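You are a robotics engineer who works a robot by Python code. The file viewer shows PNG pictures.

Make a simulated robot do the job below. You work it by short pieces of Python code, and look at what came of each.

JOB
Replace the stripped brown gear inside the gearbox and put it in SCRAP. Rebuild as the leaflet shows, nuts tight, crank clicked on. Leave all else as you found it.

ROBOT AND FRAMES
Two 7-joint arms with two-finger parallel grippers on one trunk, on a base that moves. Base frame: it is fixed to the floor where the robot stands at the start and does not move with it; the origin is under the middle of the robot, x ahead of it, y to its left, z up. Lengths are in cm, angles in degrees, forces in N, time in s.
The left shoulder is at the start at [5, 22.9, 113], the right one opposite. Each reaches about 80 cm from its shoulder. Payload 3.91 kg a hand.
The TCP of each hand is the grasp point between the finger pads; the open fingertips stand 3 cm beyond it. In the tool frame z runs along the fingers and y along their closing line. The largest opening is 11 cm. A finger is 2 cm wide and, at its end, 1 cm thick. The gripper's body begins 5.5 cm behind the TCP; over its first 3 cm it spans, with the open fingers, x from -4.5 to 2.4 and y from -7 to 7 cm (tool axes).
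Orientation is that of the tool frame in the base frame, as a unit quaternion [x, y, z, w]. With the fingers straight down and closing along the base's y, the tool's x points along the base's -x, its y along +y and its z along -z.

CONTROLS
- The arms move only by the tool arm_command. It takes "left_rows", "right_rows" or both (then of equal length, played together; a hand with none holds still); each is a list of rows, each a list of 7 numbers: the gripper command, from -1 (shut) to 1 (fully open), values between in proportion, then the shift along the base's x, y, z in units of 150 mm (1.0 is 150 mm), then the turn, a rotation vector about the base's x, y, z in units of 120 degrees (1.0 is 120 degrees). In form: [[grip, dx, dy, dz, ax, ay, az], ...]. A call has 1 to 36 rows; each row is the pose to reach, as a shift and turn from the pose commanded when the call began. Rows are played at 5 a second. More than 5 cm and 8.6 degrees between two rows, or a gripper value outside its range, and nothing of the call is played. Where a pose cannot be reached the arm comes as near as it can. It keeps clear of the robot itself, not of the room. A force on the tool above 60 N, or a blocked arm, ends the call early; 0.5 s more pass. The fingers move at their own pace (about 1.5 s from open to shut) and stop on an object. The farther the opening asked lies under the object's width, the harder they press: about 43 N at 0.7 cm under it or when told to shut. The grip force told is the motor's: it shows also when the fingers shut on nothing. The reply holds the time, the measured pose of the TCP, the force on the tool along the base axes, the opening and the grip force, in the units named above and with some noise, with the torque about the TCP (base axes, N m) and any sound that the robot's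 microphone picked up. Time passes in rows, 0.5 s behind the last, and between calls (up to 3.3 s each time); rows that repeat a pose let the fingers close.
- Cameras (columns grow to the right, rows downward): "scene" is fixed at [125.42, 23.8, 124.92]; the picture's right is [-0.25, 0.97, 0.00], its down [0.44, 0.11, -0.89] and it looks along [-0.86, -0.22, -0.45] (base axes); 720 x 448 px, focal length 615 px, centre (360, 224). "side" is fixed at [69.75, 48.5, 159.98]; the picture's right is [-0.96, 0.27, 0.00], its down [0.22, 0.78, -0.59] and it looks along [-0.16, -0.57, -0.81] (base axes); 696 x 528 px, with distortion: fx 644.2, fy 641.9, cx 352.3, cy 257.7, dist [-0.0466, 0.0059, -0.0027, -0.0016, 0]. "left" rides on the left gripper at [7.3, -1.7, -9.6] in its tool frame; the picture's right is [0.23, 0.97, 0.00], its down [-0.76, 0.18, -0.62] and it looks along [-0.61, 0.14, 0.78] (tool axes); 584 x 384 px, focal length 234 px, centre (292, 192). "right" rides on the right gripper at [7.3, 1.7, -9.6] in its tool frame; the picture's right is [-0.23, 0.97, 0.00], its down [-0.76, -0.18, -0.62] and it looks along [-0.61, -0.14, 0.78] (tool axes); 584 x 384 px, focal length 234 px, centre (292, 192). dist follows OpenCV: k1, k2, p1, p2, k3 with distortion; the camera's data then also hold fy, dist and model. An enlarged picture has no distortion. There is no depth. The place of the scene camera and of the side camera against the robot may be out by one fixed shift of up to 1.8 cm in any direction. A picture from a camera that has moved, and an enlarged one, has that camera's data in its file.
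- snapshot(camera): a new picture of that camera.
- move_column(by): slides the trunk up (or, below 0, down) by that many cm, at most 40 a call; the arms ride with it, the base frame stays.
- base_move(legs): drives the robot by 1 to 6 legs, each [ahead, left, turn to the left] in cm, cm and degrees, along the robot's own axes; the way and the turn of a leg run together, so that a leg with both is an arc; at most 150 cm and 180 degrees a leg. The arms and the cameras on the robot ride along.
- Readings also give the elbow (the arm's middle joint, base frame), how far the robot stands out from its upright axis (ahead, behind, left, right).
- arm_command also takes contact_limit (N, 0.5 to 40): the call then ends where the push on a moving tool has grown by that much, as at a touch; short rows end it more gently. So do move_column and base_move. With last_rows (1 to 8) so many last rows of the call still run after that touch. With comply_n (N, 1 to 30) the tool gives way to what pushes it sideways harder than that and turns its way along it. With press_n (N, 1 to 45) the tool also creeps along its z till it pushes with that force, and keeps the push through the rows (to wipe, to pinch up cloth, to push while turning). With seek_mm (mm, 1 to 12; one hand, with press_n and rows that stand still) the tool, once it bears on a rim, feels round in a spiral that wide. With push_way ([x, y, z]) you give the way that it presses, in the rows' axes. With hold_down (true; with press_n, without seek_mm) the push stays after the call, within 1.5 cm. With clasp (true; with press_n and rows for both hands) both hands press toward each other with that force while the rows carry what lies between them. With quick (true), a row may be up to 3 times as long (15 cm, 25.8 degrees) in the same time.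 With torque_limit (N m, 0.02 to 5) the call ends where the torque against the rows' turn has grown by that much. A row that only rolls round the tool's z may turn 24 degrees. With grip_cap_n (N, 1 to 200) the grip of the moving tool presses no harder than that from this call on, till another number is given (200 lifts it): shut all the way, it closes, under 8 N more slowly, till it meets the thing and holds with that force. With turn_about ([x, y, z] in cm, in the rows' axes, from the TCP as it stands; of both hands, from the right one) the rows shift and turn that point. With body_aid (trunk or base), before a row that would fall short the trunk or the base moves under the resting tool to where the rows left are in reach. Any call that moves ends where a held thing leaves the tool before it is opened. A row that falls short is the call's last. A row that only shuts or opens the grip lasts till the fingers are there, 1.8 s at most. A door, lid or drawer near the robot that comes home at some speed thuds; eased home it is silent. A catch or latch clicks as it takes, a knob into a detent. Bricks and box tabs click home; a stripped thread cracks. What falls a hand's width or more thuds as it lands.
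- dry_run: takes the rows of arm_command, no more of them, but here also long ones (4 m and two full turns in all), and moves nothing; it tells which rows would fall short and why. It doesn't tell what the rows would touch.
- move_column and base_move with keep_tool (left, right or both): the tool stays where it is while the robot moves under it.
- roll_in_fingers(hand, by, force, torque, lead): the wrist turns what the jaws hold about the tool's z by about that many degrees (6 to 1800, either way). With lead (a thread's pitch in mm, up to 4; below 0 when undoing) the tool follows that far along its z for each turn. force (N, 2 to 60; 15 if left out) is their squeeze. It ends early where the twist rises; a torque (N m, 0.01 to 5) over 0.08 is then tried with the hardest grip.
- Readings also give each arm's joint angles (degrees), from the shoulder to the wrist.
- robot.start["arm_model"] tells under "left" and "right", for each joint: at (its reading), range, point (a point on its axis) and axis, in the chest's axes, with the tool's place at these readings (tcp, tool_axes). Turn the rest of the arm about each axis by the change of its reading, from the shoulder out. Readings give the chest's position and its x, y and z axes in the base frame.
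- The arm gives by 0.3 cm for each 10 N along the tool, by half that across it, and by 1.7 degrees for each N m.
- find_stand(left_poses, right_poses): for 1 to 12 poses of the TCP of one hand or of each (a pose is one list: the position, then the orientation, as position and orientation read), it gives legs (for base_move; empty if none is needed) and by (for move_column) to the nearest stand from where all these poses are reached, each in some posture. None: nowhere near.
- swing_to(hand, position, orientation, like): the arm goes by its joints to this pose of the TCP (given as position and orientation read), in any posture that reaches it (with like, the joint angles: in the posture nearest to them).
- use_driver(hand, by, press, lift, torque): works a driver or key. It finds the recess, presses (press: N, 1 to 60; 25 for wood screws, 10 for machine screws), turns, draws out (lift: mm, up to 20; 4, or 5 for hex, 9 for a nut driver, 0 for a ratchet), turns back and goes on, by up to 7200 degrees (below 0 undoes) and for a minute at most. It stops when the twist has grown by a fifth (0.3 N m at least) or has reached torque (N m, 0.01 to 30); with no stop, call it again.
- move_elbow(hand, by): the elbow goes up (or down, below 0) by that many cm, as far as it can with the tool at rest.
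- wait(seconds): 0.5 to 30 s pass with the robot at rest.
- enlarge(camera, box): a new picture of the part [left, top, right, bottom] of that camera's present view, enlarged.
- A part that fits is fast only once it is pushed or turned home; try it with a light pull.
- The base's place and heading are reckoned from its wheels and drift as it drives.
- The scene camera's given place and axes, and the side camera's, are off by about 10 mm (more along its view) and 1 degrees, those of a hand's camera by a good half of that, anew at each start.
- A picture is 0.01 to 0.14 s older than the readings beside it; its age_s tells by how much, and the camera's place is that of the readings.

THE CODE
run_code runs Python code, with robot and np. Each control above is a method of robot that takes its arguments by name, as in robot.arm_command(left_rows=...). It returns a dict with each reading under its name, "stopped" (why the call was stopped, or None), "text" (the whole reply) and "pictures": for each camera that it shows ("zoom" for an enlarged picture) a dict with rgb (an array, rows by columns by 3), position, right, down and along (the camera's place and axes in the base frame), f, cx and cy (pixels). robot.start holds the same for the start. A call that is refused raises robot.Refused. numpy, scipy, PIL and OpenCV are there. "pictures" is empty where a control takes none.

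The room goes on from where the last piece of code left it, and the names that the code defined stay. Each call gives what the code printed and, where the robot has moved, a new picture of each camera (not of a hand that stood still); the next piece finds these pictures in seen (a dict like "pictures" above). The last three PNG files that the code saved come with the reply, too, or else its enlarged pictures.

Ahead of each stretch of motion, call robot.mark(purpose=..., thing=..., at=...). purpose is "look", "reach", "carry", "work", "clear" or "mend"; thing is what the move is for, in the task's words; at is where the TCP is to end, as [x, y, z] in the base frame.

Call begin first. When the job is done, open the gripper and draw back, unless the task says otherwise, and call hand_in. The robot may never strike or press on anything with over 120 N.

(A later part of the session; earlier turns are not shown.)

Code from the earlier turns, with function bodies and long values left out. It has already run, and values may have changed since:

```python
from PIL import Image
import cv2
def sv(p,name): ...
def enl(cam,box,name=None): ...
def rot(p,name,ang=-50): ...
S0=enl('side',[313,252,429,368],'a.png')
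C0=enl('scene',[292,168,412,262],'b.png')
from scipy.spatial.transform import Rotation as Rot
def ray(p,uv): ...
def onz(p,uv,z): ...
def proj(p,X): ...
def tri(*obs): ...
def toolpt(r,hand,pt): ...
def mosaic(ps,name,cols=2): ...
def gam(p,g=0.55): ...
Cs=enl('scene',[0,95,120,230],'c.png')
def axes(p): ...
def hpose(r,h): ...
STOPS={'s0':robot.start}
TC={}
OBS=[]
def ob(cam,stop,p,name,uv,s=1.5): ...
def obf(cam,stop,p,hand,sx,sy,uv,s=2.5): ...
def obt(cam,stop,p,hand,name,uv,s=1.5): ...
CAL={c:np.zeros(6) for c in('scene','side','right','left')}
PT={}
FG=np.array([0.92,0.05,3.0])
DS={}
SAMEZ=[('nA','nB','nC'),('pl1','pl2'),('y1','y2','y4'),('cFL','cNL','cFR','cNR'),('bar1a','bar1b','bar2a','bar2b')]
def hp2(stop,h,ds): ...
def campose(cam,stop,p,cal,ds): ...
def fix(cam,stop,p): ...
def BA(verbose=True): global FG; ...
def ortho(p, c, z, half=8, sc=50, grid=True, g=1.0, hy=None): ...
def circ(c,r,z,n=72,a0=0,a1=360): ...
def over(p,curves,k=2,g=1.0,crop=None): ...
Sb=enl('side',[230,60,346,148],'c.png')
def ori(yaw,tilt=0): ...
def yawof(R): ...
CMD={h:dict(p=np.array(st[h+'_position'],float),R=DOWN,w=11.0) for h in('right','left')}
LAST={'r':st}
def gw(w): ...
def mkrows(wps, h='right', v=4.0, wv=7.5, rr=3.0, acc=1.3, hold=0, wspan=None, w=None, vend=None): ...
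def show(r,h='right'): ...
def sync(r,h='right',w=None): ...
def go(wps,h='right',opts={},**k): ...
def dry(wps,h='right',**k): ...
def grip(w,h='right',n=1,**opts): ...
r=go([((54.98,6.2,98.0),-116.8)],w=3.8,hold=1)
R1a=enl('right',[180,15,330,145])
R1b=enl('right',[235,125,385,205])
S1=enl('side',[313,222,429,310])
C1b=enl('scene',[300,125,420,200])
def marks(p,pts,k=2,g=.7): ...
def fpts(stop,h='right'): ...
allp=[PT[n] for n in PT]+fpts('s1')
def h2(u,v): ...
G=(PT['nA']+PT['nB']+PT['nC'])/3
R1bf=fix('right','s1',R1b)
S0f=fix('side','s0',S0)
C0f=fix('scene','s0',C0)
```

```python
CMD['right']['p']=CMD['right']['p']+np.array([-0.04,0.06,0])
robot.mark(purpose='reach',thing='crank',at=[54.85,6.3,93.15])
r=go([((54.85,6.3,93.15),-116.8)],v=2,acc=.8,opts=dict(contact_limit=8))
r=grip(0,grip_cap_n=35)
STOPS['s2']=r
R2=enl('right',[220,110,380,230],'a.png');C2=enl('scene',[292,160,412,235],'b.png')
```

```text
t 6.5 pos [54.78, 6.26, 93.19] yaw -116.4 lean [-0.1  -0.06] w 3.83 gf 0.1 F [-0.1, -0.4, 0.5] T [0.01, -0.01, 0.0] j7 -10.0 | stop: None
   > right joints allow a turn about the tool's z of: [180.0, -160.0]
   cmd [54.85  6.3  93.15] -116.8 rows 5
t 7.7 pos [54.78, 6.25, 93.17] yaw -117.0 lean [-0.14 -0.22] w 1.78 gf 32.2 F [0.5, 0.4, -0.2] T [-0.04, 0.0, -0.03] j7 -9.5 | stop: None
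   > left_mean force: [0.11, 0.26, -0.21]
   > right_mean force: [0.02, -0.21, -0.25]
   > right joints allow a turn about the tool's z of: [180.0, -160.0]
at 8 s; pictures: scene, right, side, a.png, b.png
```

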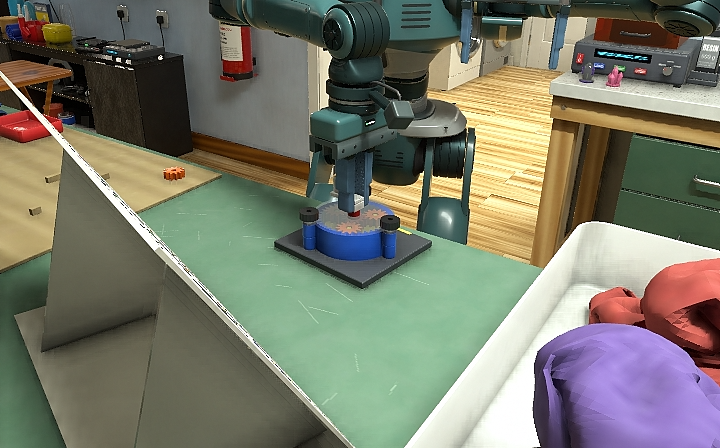

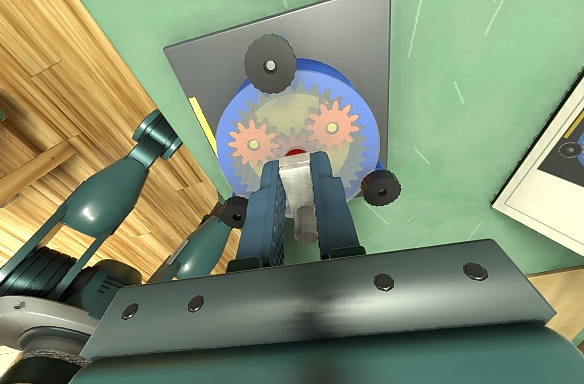

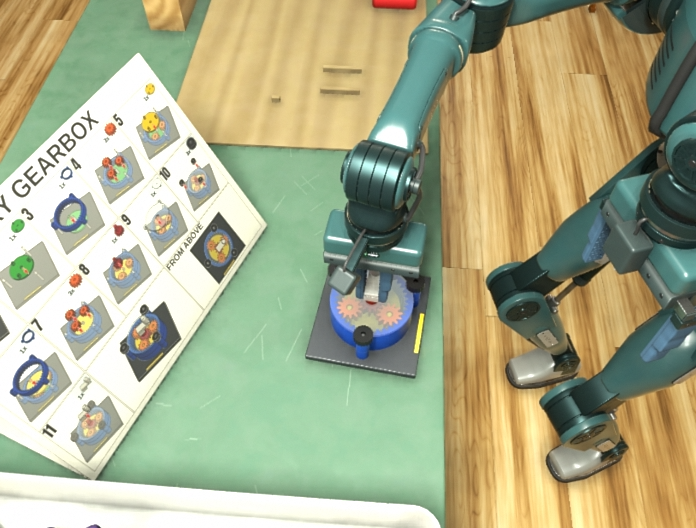

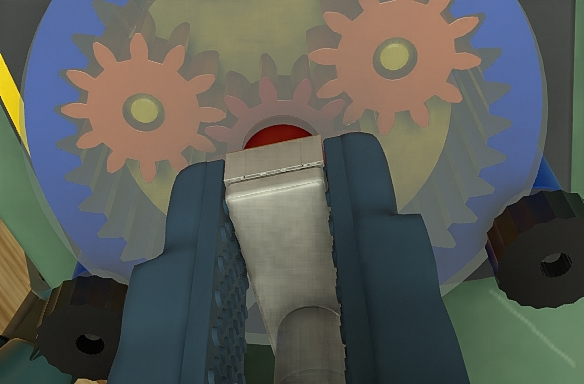

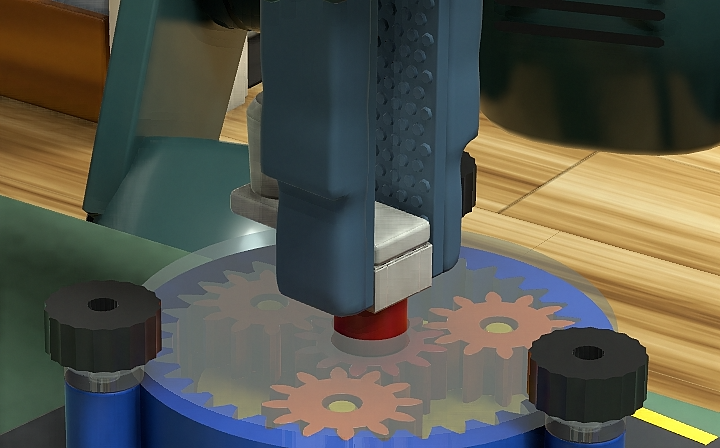

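```python
GR={'crank':(CMD['right']['p'].copy(),CMD['right']['yaw'])}
robot.mark(purpose='work',thing='crank',at=[54.85,6.3,94.35])
r=go([((54.85,6.3,94.35),-116.8)],v=.25,acc=.25,opts=dict(contact_limit=28))
C3=enl('scene',[270,170,440,290],'b.png')
```

```text
t 9.1 pos [54.87, 6.3, 94.37] yaw -117.0 lean [-0.14 -0.22] w 1.78 gf 31.7 F [0.2, -0.3, 0.5] T [-0.01, -0.03, -0.03] j7 -9.6 | stop: None
   > right joints allow a turn about the tool's z of: [180.0, -160.0]
   > heard: pop
   cmd [54.85  6.3  94.35] -116.8 rows 5
at 9 s; pictures: scene, right, side, b.png
```

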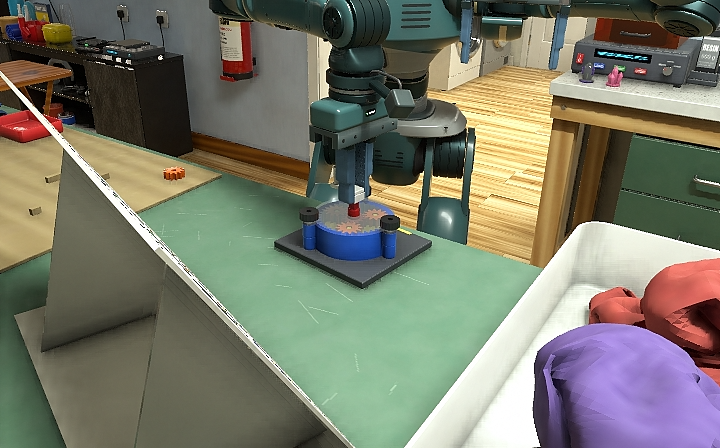

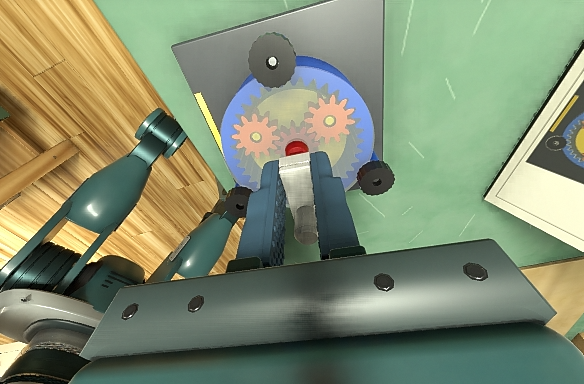

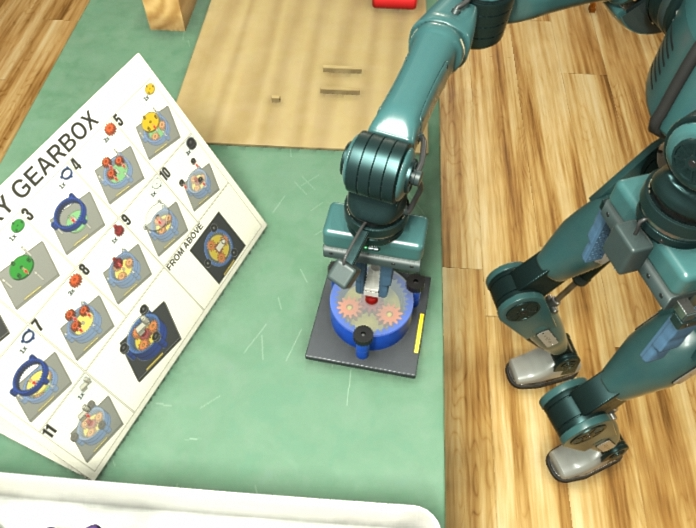

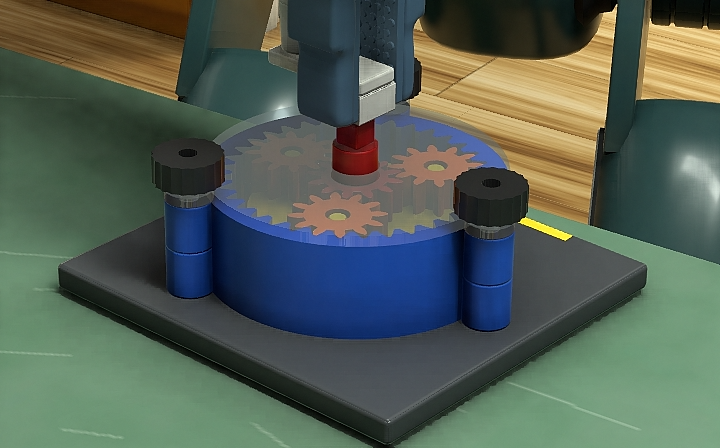

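```python
Sbf=fix('side','s0',Sb);Csf=fix('scene','s0',Cs)
a=tri((Sbf,(251,227)),(Csf,(107,383)))[0]
blk=np.mean([onz(Sbf,u,a[2]) for u in((251,227),(299,228),(254,209),(300,211))],0);print(blk)
def dirv(a): return np.array([np.cos(np.radians(a)),np.sin(np.radians(a)),0.])
pc=blk+2.7*dirv(71.3); 
def at(p,z): return np.array([p[0],p[1],z],float)
robot.mark(purpose='carry',thing='crank',at=at(pc,87.6).tolist())
r=go([(at(G,98),-116.8),((55.5,-16,97.5),-112),(at(pc,94),-108.7),(at(pc,88.3),-108.7)],rr=[2.5,8,3.5])
STOPS['s3']=r
R3=enl('right',[200,100,400,240],'a.png');C3=enl('scene',[0,170,110,240],'b.png');S3=enl('side',[230,50,346,138],'c.png')
```

```text
[ 58.36 -40.23  85.39]
t 12.7 pos [59.29, -37.64, 88.08] yaw -108.7 lean [-0.19 -0.13] w 1.78 gf 32.3 F [-0.5, 0.1, 0.8] T [-0.01, 0.0, -0.01] j7 -59.9 | stop: None
   > right joints allow a turn about the tool's z of: [230.0, -110.0]
   cmd [ 59.22 -37.67  88.3 ] -108.7 rows 16
at 13 s; pictures: scene, right, side, a.png, b.png, c.png
```

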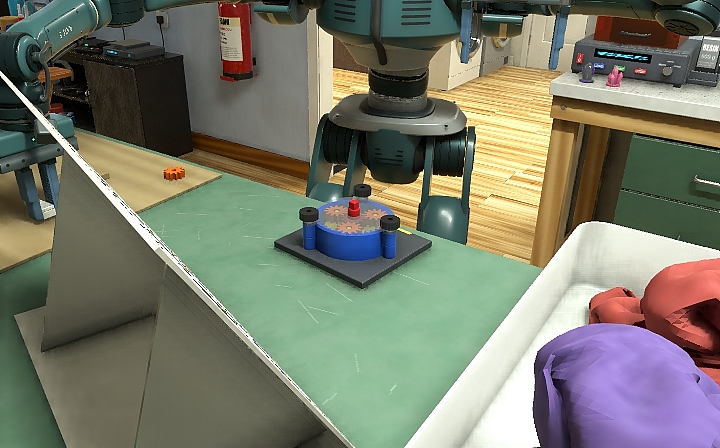

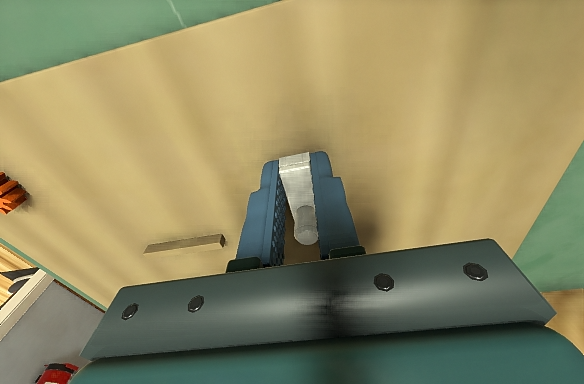

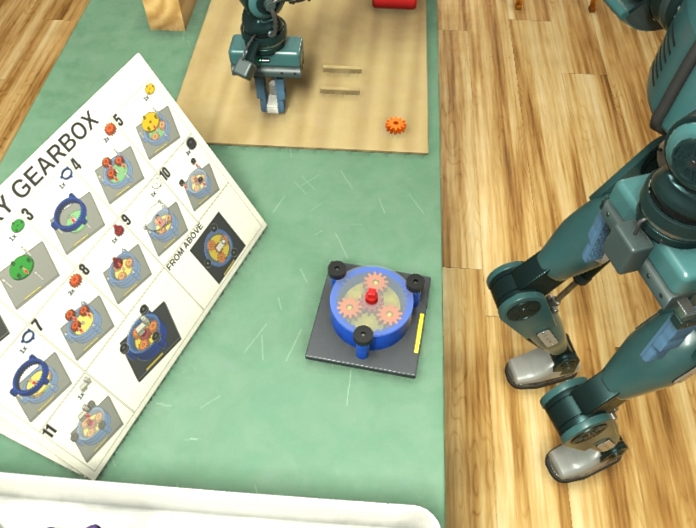

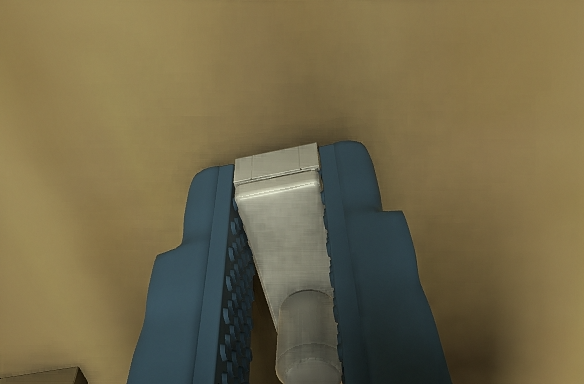

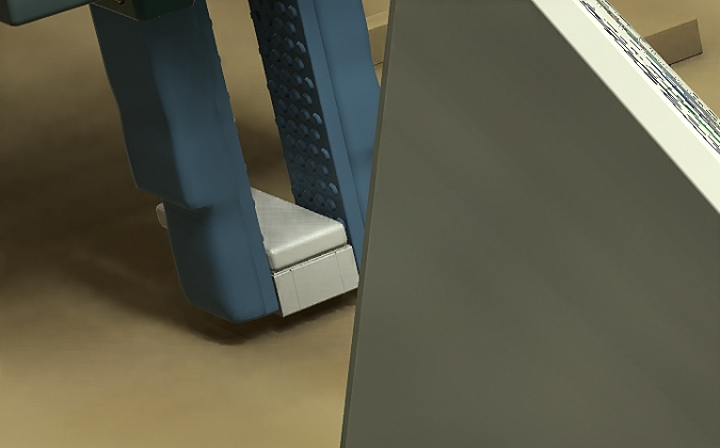

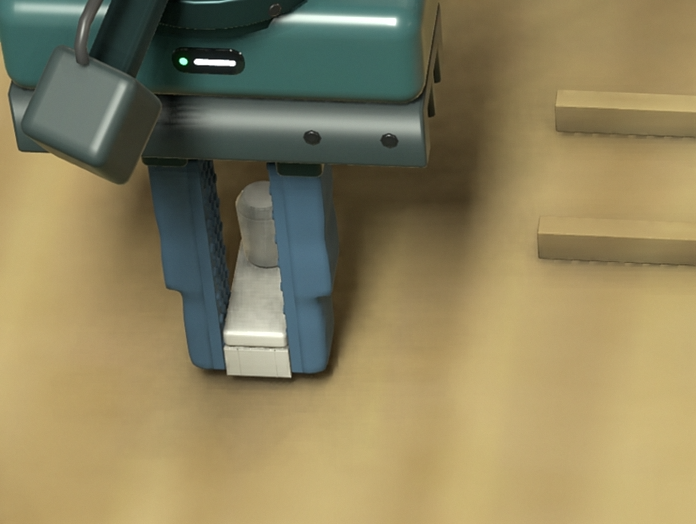

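```python
obf('side','s3',S3,'right',1,1,(224,371),2);obf('side','s3',S3,'right',1,-1,(293,373),2)
r=go([(at(pc,87.3),-108.7)],v=.2,acc=.2,opts=dict(contact_limit=2.5))
```

```text
t 14.3 pos [59.26, -37.68, 87.71] yaw -108.7 lean [-0.19 -0.13] w 1.78 gf 32.1 F [0.3, -0.1, -0.2] T [0.02, 0.0, 0.03] j7 -59.8 | stop: stopped in row 5 (right hand): the force on the tool changed by as much as was asked; the commanded pose now lies on the row's line, as far along as the tool got
   > right joints allow a turn about the tool's z of: [230.0, -110.0]
   > stopped in row 5 (right hand): the force on the tool changed by as much as was asked; the commanded pose now lies on the row's line, as far along as the tool got
   cmd [ 59.26 -37.68  87.71] -108.7 rows 5
at 14 s; pictures: scene, right, side
```

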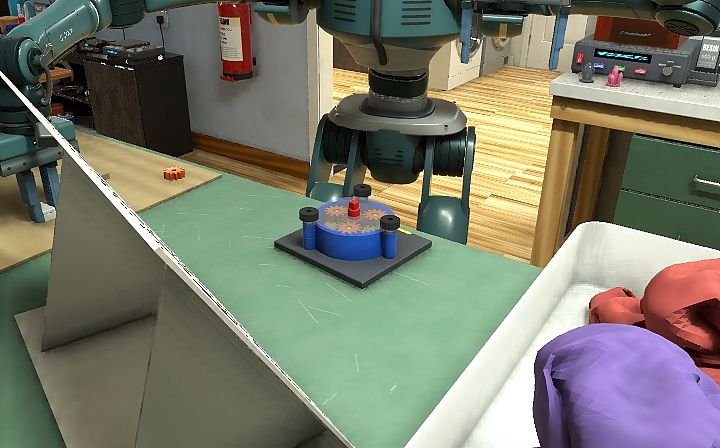

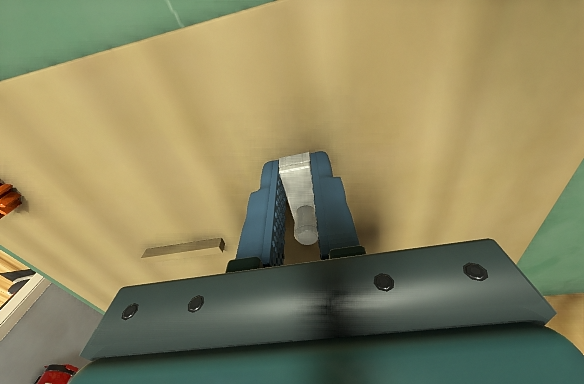

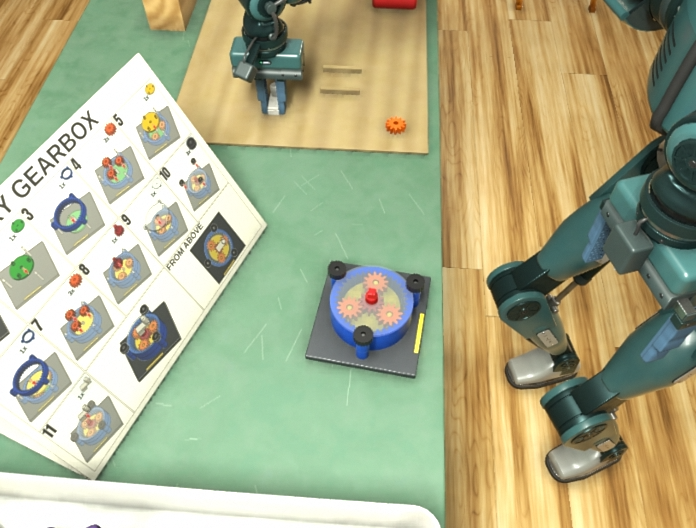

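```python
def setcmd(p,yaw,h='right'): CMD[h]['p']=np.array(p,float);CMD[h]['yaw']=yaw;CMD[h]['R']=ori(yaw)
setcmd(at(pc,87.71),-108.7)
PUT={'crank':(at(pc,87.68),-108.7)}
robot.mark(purpose='clear',thing='crank',at=at(pc,95).tolist())
r=grip(3.8)
nA,nB,nC=PT['nA'].copy(),PT['nB'].copy(),PT['nC'].copy()
robot.mark(purpose='reach',thing='nut',at=at(nA,92.4).tolist())
r=go([(at(pc,95.5),-108.7),((56,-16,98),-112),(at(nA,98),-115),(at(nA,94.2),-115)],rr=[3,8,2.5],hold=1)
STOPS['s4']=r
R4=enl('right',[200,60,400,220],'a.png');C4=enl('scene',[260,160,380,235],'b.png');S4=enl('side',[230,50,346,138],'c.png')
```

```text
t 14.9 pos [59.25, -37.67, 87.7] yaw -108.7 lean [-0.19 -0.13] w 3.77 gf 0.1 F [0.5, 0.4, 0.3] T [0.03, 0.01, -0.01] j7 -59.8 | stop: None
   > left_mean force: [0.28, 0.01, -0.1]
   > right_mean force: [0.17, 0.1, -0.17]
   > right joints allow a turn about the tool's z of: [230.0, -110.0]
t 18.3 pos [58.12, 1.25, 94.14] yaw -114.9 lean [-0.03 -0.16] w 3.77 gf 0.1 F [0.0, 0.3, -0.7] T [0.05, 0.01, 0.03] j7 -19.2 | stop: None
   > right joints allow a turn about the tool's z of: [190.0, -150.0]
   cmd [58.13  1.28 94.2 ] -115.0 rows 16
at 18 s; pictures: scene, right, side, a.png, b.png, c.png
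```

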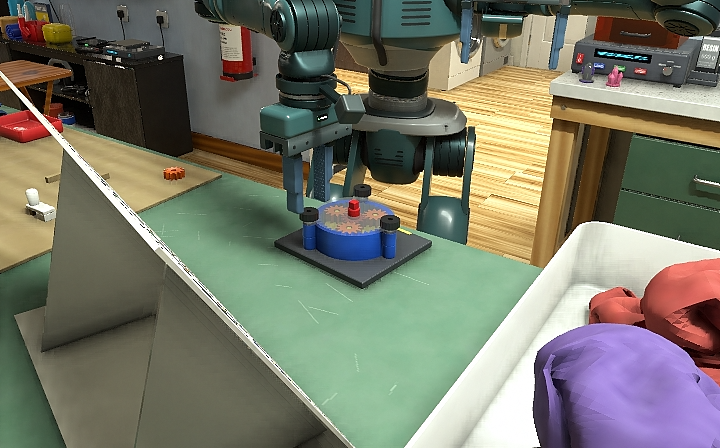

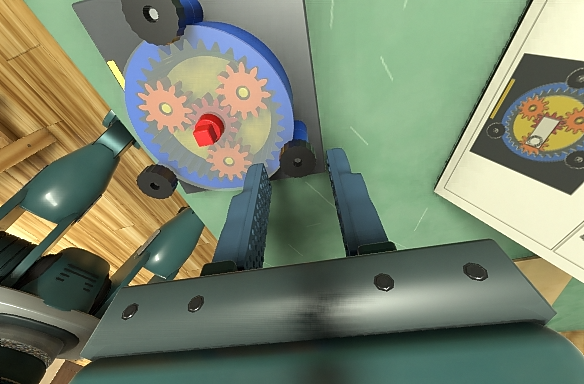

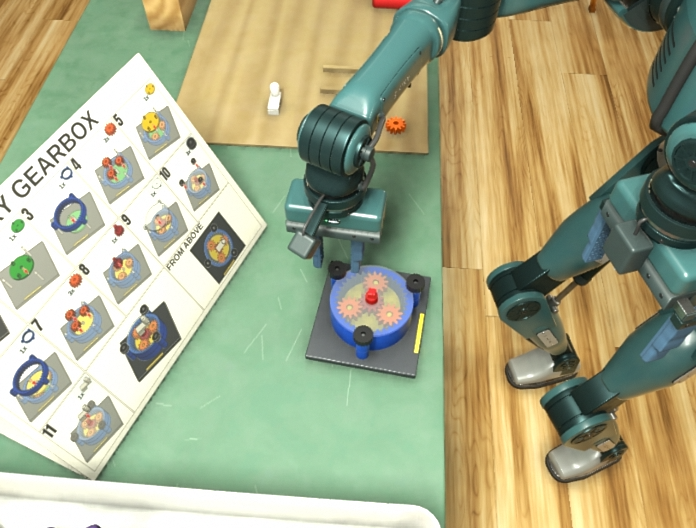

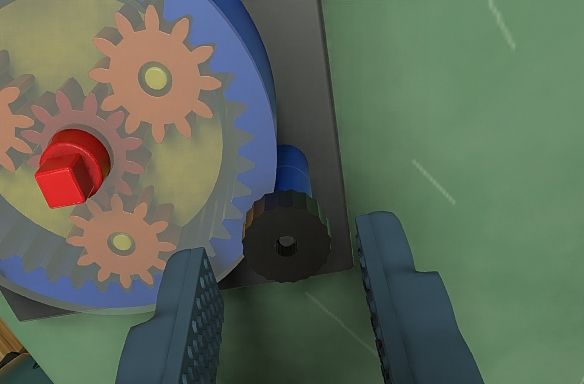

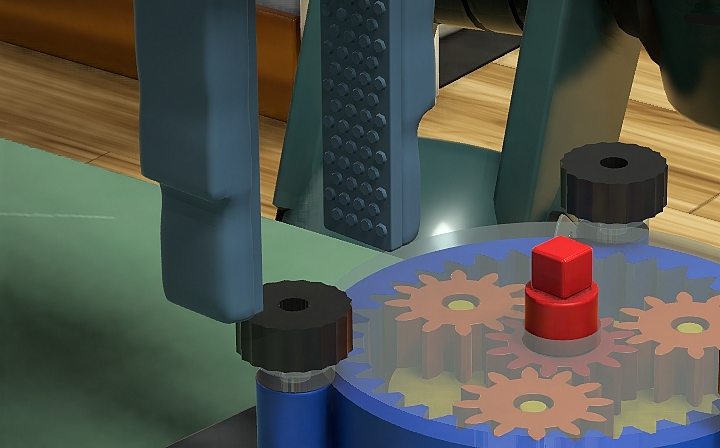

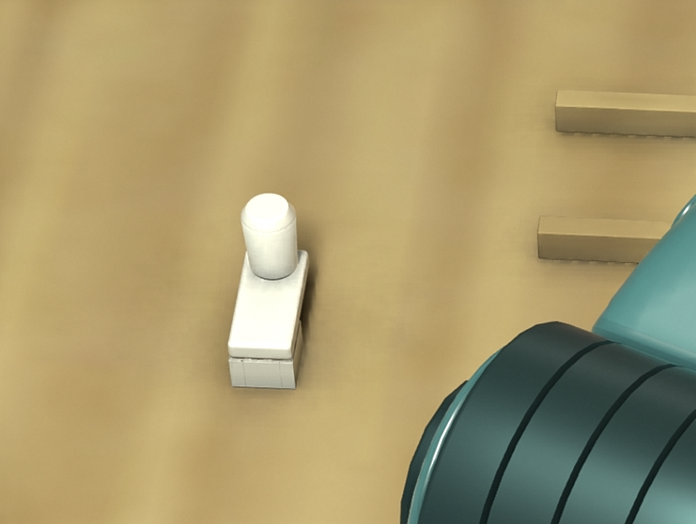

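```python
R4f=fix('right','s4',R4)
print(proj(R4f,PT['nA']),proj(R4f,PT['pl1']),[proj(fix('scene','s4',C4),X) for X in fpts('s4')])
ob('right','s4',R4,'nA',(287,246),1.2);ob('right','s4',R4,'pl1',(155,78),1.2);ob('right','s4',R4,'pl3',(122,242),1.2);ob('scene','s4',C4,'pl3',(461,302),1.5)
ob('right','s2',R2,'pl1',(395,57),1.2);ob('right','s2',R2,'pl2',(143,112),1.2);ob('right','s2',R2,'nA',(556,265),1.5);ob('right','s2',R2,'nB',(90,344),1.5)
obf('scene','s4',C4,'right',-1,-1,(324,227),1.5);obf('scene','s4',C4,'right',1,-1,(390,252),1.5);obf('scene','s4',C4,'right',1,1,(262,312),2)
SAMEZ[1]=('pl1','pl2','pl3')
BA()
G=(PT['nA']+PT['nB']+PT['nC'])/3; print('G',G,DS)
```

```text
[284.71 246.44] [152.4  77.9] [array([321.15, 228.76]), array([192.14, 287.2 ]), array([387.47, 253.64]), array([259.03, 313.81])]
scene [ 0.51  0.54  0.79  0.03  0.68 -0.77] +- [0.15 0.2  0.15 0.14 0.1  0.07]
side [ 0.09  0.39  0.66 -0.09  0.28 -0.38] +- [0.15 0.15 0.14 0.09 0.1  0.09]
right [-0.4  -0.59 -0.26  0.15  0.06 -0.3 ] +- [0.03 0.05 0.06 0.13 0.1  0.1 ]
left [ 0.35  0.2   1.3  -0.13  0.57 -0.45] +- [0.05 0.06 0.07 0.19 0.14 0.16]
FG [0.96 0.09 2.99] cost 23.4 96
bar1a [ 43.82 -37.92  85.52] [0.06 0.11 0.13]
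bar1b [ 50.42 -40.17  85.51] [0.07 0.12 0.13]
bar2a [ 41.89 -43.57  85.52] [0.07 0.13 0.13]
bar2b [ 48.47 -45.83  85.52] [0.07 0.13 0.13]
bcorner [ 36.95 -21.25  84.41] [0.07 0.08 0.12]
cFL [64.6   9.97 85.05] [0.1  0.08 0.09]
cFR [57.74 -3.77 85.05] [0.09 0.08 0.09]
cNL [51.96 16.33 85.05] [0.07 0.05 0.09]
cNR [44.99  2.6  85.05] [0.09 0.11 0.09]
nA [58.13  1.25 90.37] [0.03 0.03 0.07]
nB [48.86  5.95 90.38] [0.05 0.04 0.07]
nC [57.54 11.65 90.38] [0.04 0.03 0.07]
pl1 [57.84  6.44 88.56] [0.03 0.03 0.07]
pl2 [53.18  8.8  88.56] [0.04 0.03 0.07]
pl3 [53.52  3.61 88.57] [0.06 0.04 0.08]
spare [ 40.3  -28.23  85.67] [0.06 0.07 0.1 ]
y1 [51.07 13.23 85.2 ] [0.04 0.03 0.08]
y2 [50.61 13.45 85.19] [0.04 0.03 0.08]
y4 [47.91  8.09 85.2 ] [0.05 0.04 0.08]
  big scene s0 ('right', -1, -1) [-5.71  0.8 ]
G [54.84  6.28 90.38] {('s0', 'left'): array([-0.01, -0.01,  0.01,  0.  ,  0.  ,  0.  ]), ('s0', 'right'): array([-0.01,  0.01, -0.  , -0.01,  0.02,  0.02]), ('s1', 'right'): array([ 0.02, -0.03, -0.01, -0.05, -0.04, -0.02]), ('s2', 'right'): array([ 0.04,  0.  , -0.02,  0.  , -0.02,  0.01]), ('s3', 'right'): array([ 0.,  0., -0.,  0., -0.,  0.]), ('s4', 'right'): array([-0.04,  0.02,  0.02,  0.01,  0.02,  0.  ])}
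at 18 s; pictures: none, as the robot has not moved
```

```python
nA,nB,nC=PT['nA'].copy(),PT['nB'].copy(),PT['nC'].copy()
r=go([(at(nA,92.4),-115)],v=1.2,acc=.7)
robot.mark(purpose='work',thing='nut',at=at(nA,92.5).tolist())
r=robot.roll_in_fingers(hand='right',by=-360,force=25,torque=0.8,lead=-1.5); show(r); print({k:v for k,v in r.items() if not k.startswith(('left','right_','text','pictures','chest'))})
STOPS['s5']=r
C5=enl('scene',[260,160,380,235],'b.png');R5=enl('right',[200,60,400,220],'a.png')
```

```text
t 19.3 pos [58.05, 1.06, 92.3] yaw -114.9 lean [ 0.22 -0.13] w 3.77 gf 0.0 F [1.2, -0.1, 0.1] T [0.04, 0.02, -0.01] j7 -19.3 | stop: None
   > right joints allow a turn about the tool's z of: [190.0, -150.0]
   cmd [58.13  1.25 92.4 ] -115.0 rows 3
t 52.8 pos [58.0, 1.08, 92.31] yaw -115.2 lean [-0.29 -0.18] w 3.8 gf 0.1 F [-0.4, 1.1, -0.7] T [-0.03, -0.01, 0.01] j7 -19.2 | stop: None
   > left_mean force: [-0.31, 0.0, 0.08]
   > right_mean force: [-0.05, 0.15, -0.16]
   > fingers rolled: -360.0
   > strokes: 4
{'stopped': None, 'time_s': 52.8, 'trunk travel left (down, up)': [-35.1, 15.2], 'robot x, y, heading': [0.03, 0.42, -0.1], 'stands out': [65.3, 29.5, 54.7, 29.5], 'fingers rolled': -360.0, 'strokes': 4}
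at 53 s; pictures: scene, right, side, b.png, a.png
```

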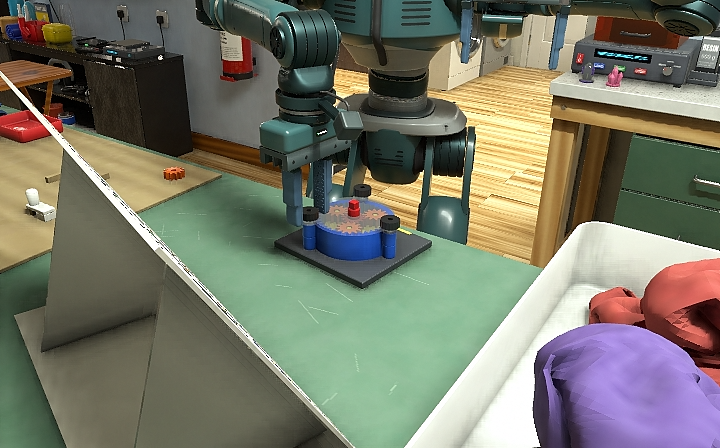

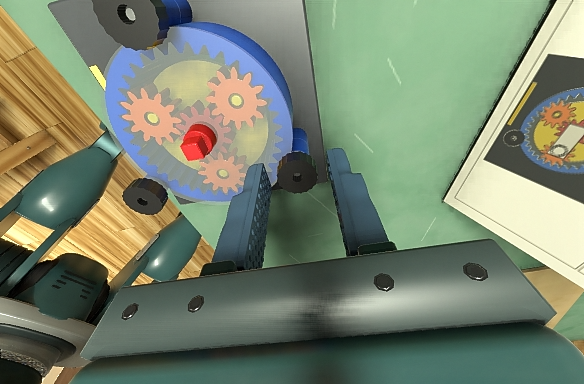

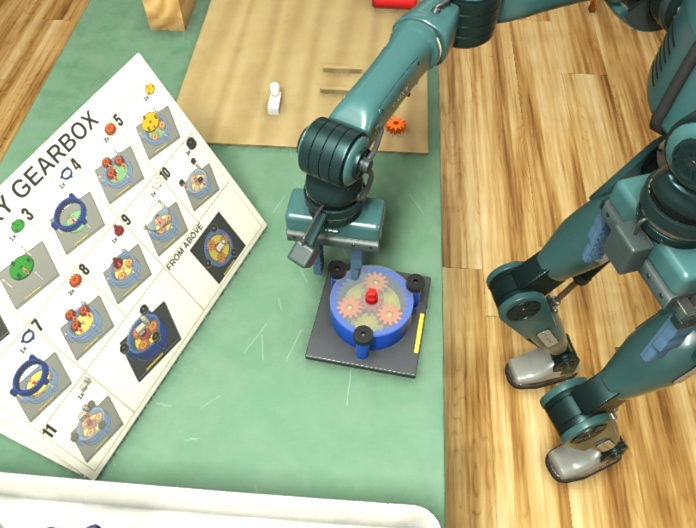

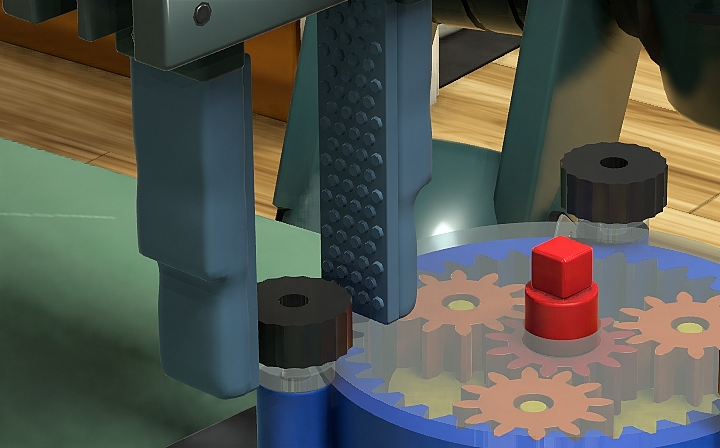

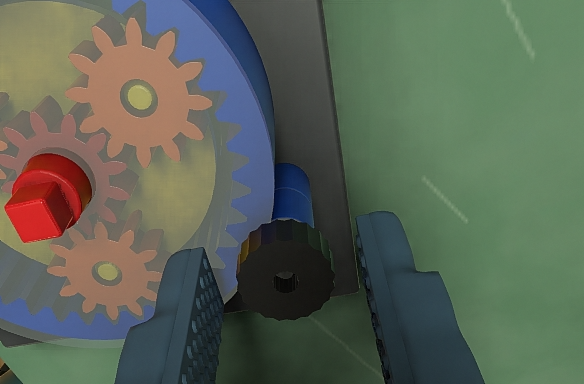

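```python
def tcam(p,h='right'):
    # picture of a hand camera expressed in the tool frame
    t,R=TC[h];c=CAL[h];q=dict(p);q['position']=t+R@c[:3];R2=R@Rot.from_rotvec(np.radians(c[3:])).as_matrix()
    q['right'],q['down'],q['along']=R2[:,0],R2[:,1],R2[:,2];return q
C5f=fix('scene','s5',C5)
o,d=ray(C5f,(293,300)); s=(nA[:2]-o[:2])@d[:2]/(d[:2]@d[:2]); print(o+s*d)
o,d=ray(C5f,(293,304.3)); s=(nA[:2]-o[:2])@d[:2]/(d[:2]@d[:2]); print(o+s*d)
R5f=fix('right','s5',R5); print(onz(R5f,(286,282),90.47),onz(R5f,(139,96),88.56),PT['pl1'])
print(onz(tcam(R5),(286,282),92.31-90.47))
print([proj(C5f,X) for X in fpts('s5')])
```

```text
[58.13  1.25 90.46]
[58.13  1.25 90.36]
[58.1   1.24 90.47] [57.81  6.38 88.56] [57.84  6.44 88.56]
[0.2  0.03 1.84]
[array([319.14, 300.93]), array([190.07, 362.2 ]), array([384.35, 326.78]), array([255.82, 389.84])]
at 53 s; pictures: none, as the robot has not moved
```

```python
def nudge(d,h='right',dyaw=0,n=1,**opts):
    c=CMD[h]; d=np.array(d,float)
    rows=[[gw(c['w']),*(d*(i+1)/n/15),0,0,dyaw*(i+1)/n/120] for i in range(n)]
    r=robot.arm_command(**{h+'_rows':[[float(x) for x in q] for q in rows]},**opts); LAST['r']=r; show(r,h); return r
r=nudge([0.11,0.16,0.2])
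r=robot.roll_in_fingers(hand='right',by=-1800,force=15,lead=-1.0); show(r)
STOPS['s6']=r
C6=enl('scene',[260,160,380,235],'b.png');R6=enl('right',[200,60,400,220],'a.png')
```

```text
t 53.4 pos [58.2, 1.32, 92.64] yaw -115.2 lean [-0.35 -0.09] w 3.8 gf 0.1 F [0.3, -0.1, -0.3] T [-0.02, 0.0, 0.02] j7 -19.6 | stop: None
   > right joints allow a turn about the tool's z of: [190.0, -150.0]
t 115.1 pos [58.17, 1.22, 92.84] yaw 14.8 lean [ 0.03 -0.23] w 3.82 gf 0.1 F [0.0, -0.3, -0.1] T [-0.03, 0.03, 0.0] j7 -149.1 | stop: None
   > left_mean force: [-0.19, 0.15, 0.07]
   > right_mean force: [0.02, -0.01, 0.16]
   > fingers rolled: -850.0
   > strokes: 6
at 115 s; pictures: scene, right, side, b.png, a.png
```

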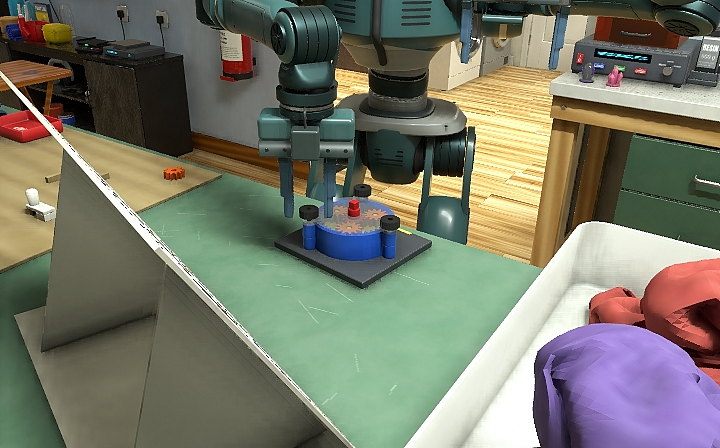

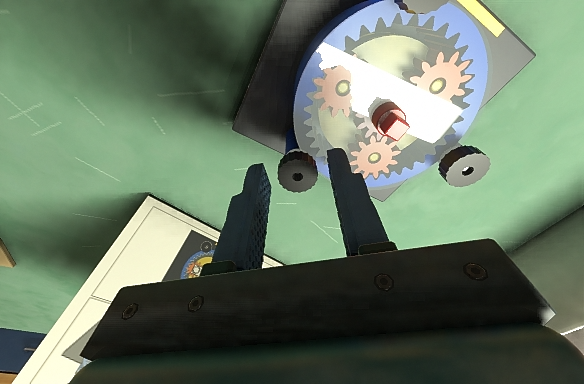

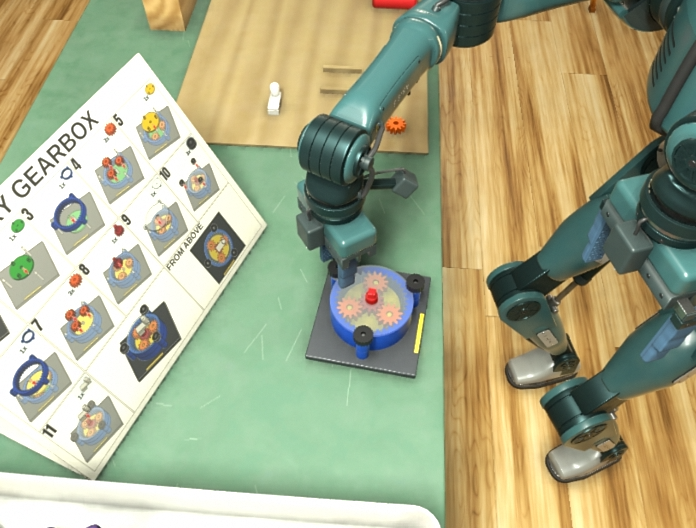

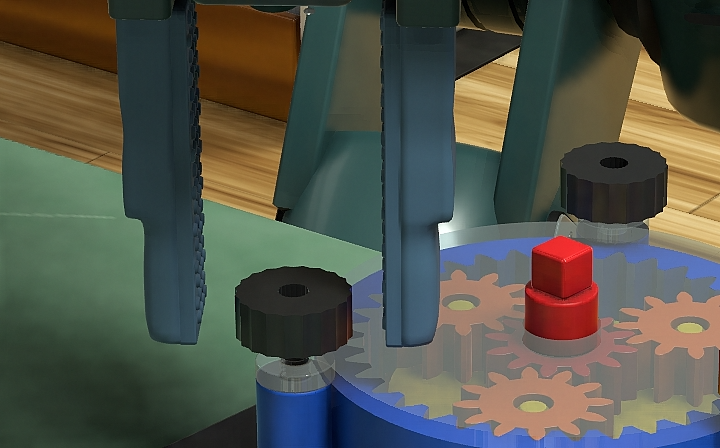

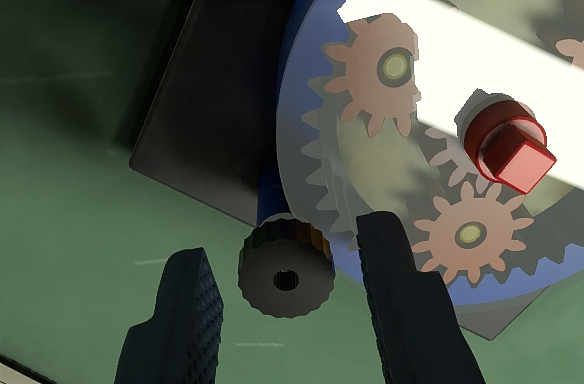

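```python
print(r['text'])
r=robot.roll_in_fingers(hand='right',by=-1800,force=15,lead=-1.0); show(r)
STOPS['s7']=r
C7=enl('scene',[260,160,380,235],'b.png');R7=enl('right',[200,60,400,220],'a.png')
```

```text
time_s: 115.1
left_position: [34.58, 23.3, 108.31]
left_orientation: [0.0, 1.0, 0.0, 0.0]
left_wrist_force: [0.5, 0.1, 0.0]
left_mean force: [-0.19, 0.15, 0.07]
left_torque: [0.01, -0.01, 0.01]
left_width: 11.02
left_grasp_force: 0.0
left_joint angles: [89.2, 56.6, -59.0, 122.7, -72.9, 115.4, -110.1]
left_elbow: [23.46, 47.87, 113.85]
right_position: [58.17, 1.22, 92.84]
right_orientation: [-0.129, 0.992, -0.002, 0.0]
right_wrist_force: [0.0, -0.3, -0.1]
right_mean force: [0.02, -0.01, 0.16]
right_torque: [-0.03, 0.03, 0.0]
right_width: 3.82
right_grasp_force: 0.1
right_joint angles: [89.4, -4.0, -92.1, 41.7, -88.9, 88.4, -149.1]
right_elbow: [35.86, -18.52, 113.02]
trunk travel left (down, up): [-35.1, 15.2]
robot x, y, heading: [0.03, 0.42, -0.1]
stands out: [63.0, 29.5, 54.7, 29.5]
chest position: [-0.0, -0.04, 113.14]
chest axes: [[1.0, 0.0, 0.0], [0.0, 1.0, 0.0], [0.0, 0.0, 1.0]]
fingers rolled: -850.0
strokes: 6
t 144.7 pos [58.09, 1.38, 93.43] yaw 15.1 lean [ 0.24 -0.08] w 2.41 gf 12.4 F [-0.4, -0.9, -1.0] T [0.03, 0.01, 0.0] j7 -148.9 | stop: it has come off its thread and is still held
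   > fingers rolled: -360.0
   > strokes: 3
   > stopped: it has come off its thread and is still held
at 145 s; pictures: scene, right, side, b.png, a.png
```

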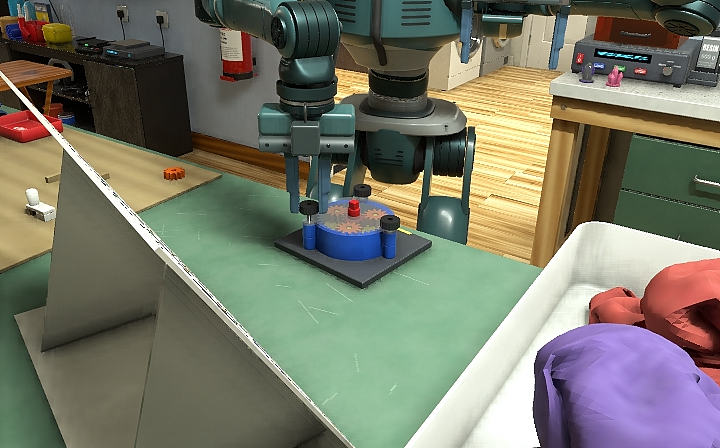

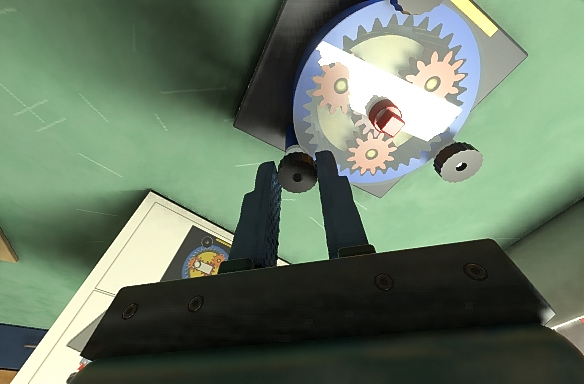

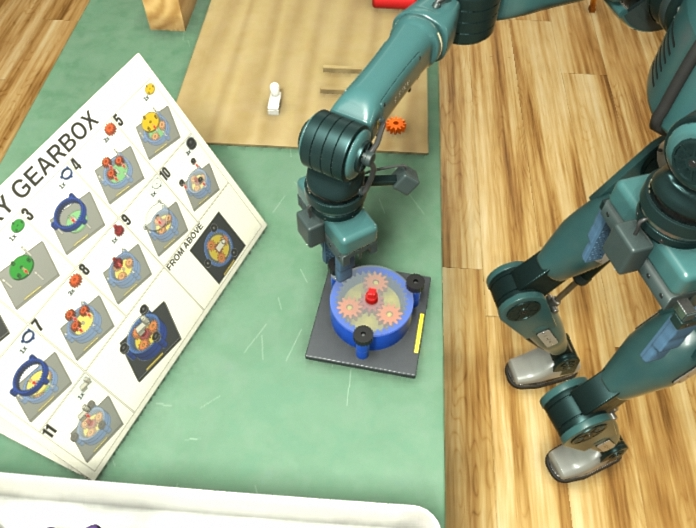

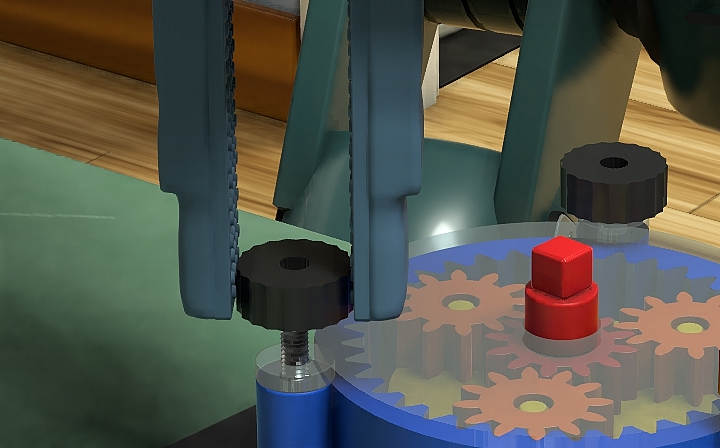

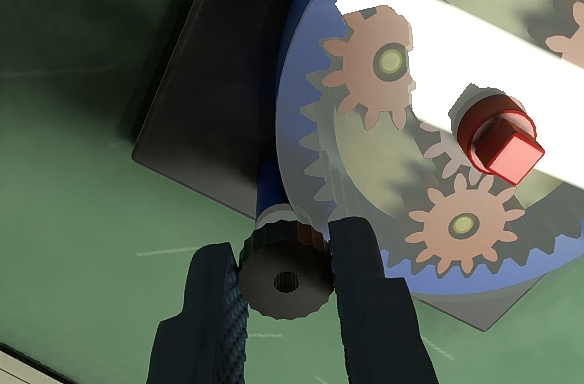

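```python
O=np.array([43,1,0.]);e1=dirv(-18.7);e2=dirv(-108.7)
def uvp(u,v,z=0): return O+u*e1+v*e2+np.array([0,0,z])
def syncl(r,h='right',w=None):
    sync(r,h,w)
def meas(r=None,h='right'):
    r=r or LAST['r']; return np.array(r[h+'_position'],float)
def go(wps,h='right',opts={},k=0.35,**kw):
    rows,q,w1=mkrows(wps,h,**kw); c=CMD[h]; p0=c['p'].copy()
    r=robot.arm_command(**{h+'_rows':rows},**opts); LAST['r']=r; c['w']=w1; m=meas(r,h)
    if 'press_n' in opts or 'comply_n' in opts: c['yaw']=q[3]; sync(r,h)
    elif r['stopped']:
        if len(wps)==1 and 'as much as was asked' in r['stopped'] and abs(q[3]-c['yaw'])<0.5:
            d=q[:3]-p0; d/=np.linalg.norm(d); c['p']=p0+d*((m-p0)@d)
        else: c['yaw']=q[3]; sync(r,h)
    else:
        c['p']=q[:3].copy();c['yaw']=q[3];c['R']=ori(q[3])
        if k and np.linalg.norm(r[h+'_wrist_force'])<2.5: c['p']+=k*(m-c['p'])
    show(r,h); print('   target',q,'err',m-q[:3],'rows',len(rows))
    return r
def show(r,h='right'):
    R=Rot.from_quat(r[h+'_orientation']); z=R.apply([0,0,1])
    print('t',r.get('time_s'),'pos',r[h+'_position'],'yaw %.1f'%yawof(R),'lean',np.degrees(z[:2]),'w',r[h+'_width'],'gf',r[h+'_grasp_force'],'F',r[h+'_wrist_force'],'Fm',r.get(h+'_mean force'),'T',r[h+'_torque'],'j7',r[h+'_joint angles'][-1],'| stop:',r['stopped'])
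    known=('time_s','left_','right_','trunk','robot x','stands','chest','stopped','right joints allow','left joints allow')
    for l in r['text'].split('\n'):
        if not l.startswith(known): print('   >',l)
def afterroll(r,w):
    c=CMD['right']; c['p']=meas(r); y=yawof(Rot.from_quat(r['right_orientation'])); 
    if y>70: y-=360
    c['yaw']=y; c['R']=ori(y); c['w']=w; LAST['r']=r
afterroll(r,0)
def setdown(p,yaw,z,via,name,rr=3,cap=None,lim=2.5,up=0.6):
    o={} if cap is None else dict(grip_cap_n=cap)
    go(via+[(at(p,z+up),yaw)],rr=rr,opts=o)
    r=go([(at(CMD['right']['p'],z-0.5),yaw)],v=.25,acc=.25,opts=dict(contact_limit=lim))
    PUT[name]=(meas(r),yaw); return r
p=uvp(16,5)
robot.mark(purpose='carry',thing='nut',at=at(p,87.35).tolist())
r=setdown(p,-18.7,87.35,[(at(nA,95.8),15),(at(p,95),-18.7)],'nutA',rr=[1.2,4],cap=15)
C8=enl('scene',[190,170,380,270],'b.png')
```

```text
t 146.9 pos [56.6, -9.07, 88.16] yaw -18.4 lean [ 0.17 -0.38] w 2.41 gf 11.7 F [0.0, 0.9, 0.3] Fm None T [0.0, -0.02, 0.03] j7 -113.1 | stop: None
   target [ 56.55  -8.87  87.95 -18.7 ] err [ 0.05 -0.2   0.21] rows 9
t 148.3 pos [56.59, -8.96, 87.34] yaw -18.5 lean [ 0.17 -0.38] w 2.41 gf 12.2 F [-0.2, 0.5, 0.4] Fm None T [0.01, -0.03, 0.0] j7 -113.3 | stop: stopped in row 5 (right hand): the force on the tool changed by as much as was asked; the commanded pose now lies on the row's line, as far along as the tool got
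   target [ 56.57  -8.94  86.85 -18.7 ] err [ 0.02 -0.02  0.49] rows 5
at 148 s; pictures: scene, right, side, b.png
```

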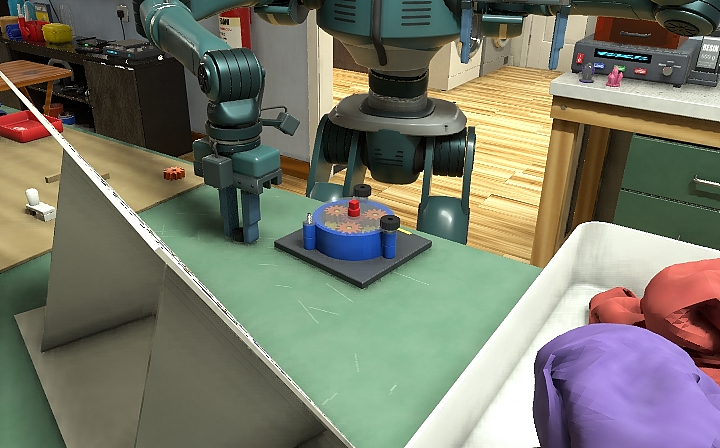

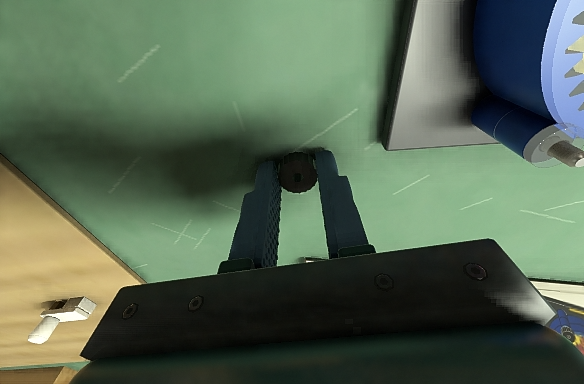

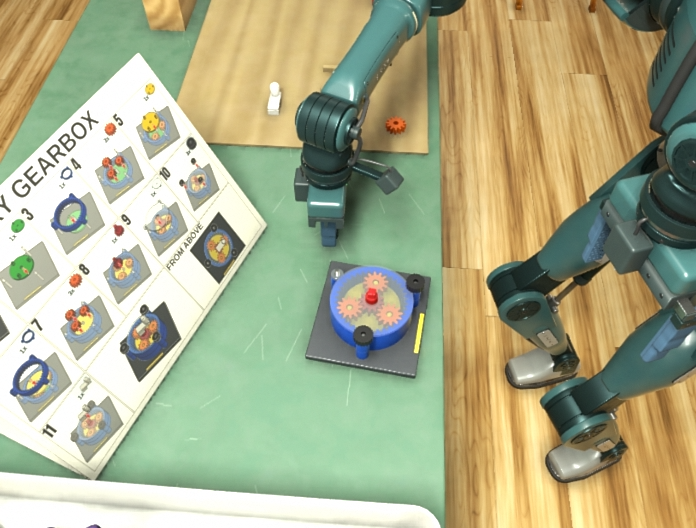

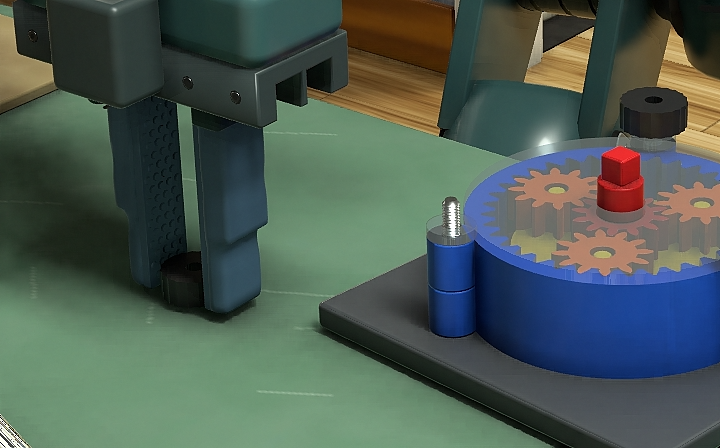

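```python
def release(w,thing):
    robot.mark(purpose='clear',thing=thing,at=(CMD['right']['p']+[0,0,5]).tolist()); return grip(w)
def settle(p,yaw=None,tol=0.09,zt=0.15,n=2,h='right'):
    # trims the pose only when the reading is off by more than the part allows
    for i in range(n):
        e=np.array(p)-meas(None,h); ey=0 if yaw is None else (yaw-yawof(Rot.from_quat(LAST['r'][h+'_orientation']))+180)%360-180
        if np.linalg.norm(e[:2])<tol and abs(e[2])<zt and abs(ey)<0.8: break
        nudge(e*0.8,h,dyaw=ey*0.8); CMD[h]['p']=np.array(p,float)
release(3.7,'nut')
robot.mark(purpose='reach',thing='nut',at=at(nB,92.4).tolist())
r=go([(at(CMD['right']['p'],96.5),-25),(at(nB,97.5),-120),(at(nB,92.45),-120)],rr=[3,2.0],vend=.6,hold=1)
settle(at(nB,92.4),tol=.12)
STOPS['s9']=LAST['r']
R9=enl('right',[200,60,400,220],'a.png');C9=enl('scene',[285,160,405,235],'b.png')
```

```text
t 148.9 pos [56.59, -8.97, 87.33] yaw -18.6 lean [ 0.17 -0.38] w 3.71 gf 0.1 F [-0.1, 1.0, -0.4] Fm [0.37, -0.22, 0.06] T [0.03, 0.02, -0.02] j7 -113.3 | stop: None
t 153.3 pos [48.91, 6.1, 92.5] yaw -120.0 lean [-0.47  0.13] w 3.71 gf 0.1 F [0.1, -0.8, -0.4] Fm None T [-0.01, 0.0, 0.0] j7 8.3 | stop: None
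   target [  48.86    5.95   92.45 -120.  ] err [0.05 0.15 0.05] rows 21
t 153.8 pos [48.84, 5.76, 92.48] yaw -120.0 lean [-0.47  0.13] w 3.71 gf 0.1 F [0.7, -0.2, 0.4] Fm None T [0.0, -0.02, -0.01] j7 8.3 | stop: None
t 154.3 pos [48.87, 6.05, 92.4] yaw -120.0 lean [-0.47  0.13] w 3.71 gf 0.1 F [-0.1, 0.7, -0.4] Fm None T [-0.02, -0.02, 0.0] j7 8.3 | stop: None
at 154 s; pictures: scene, right, side, a.png, b.png
```

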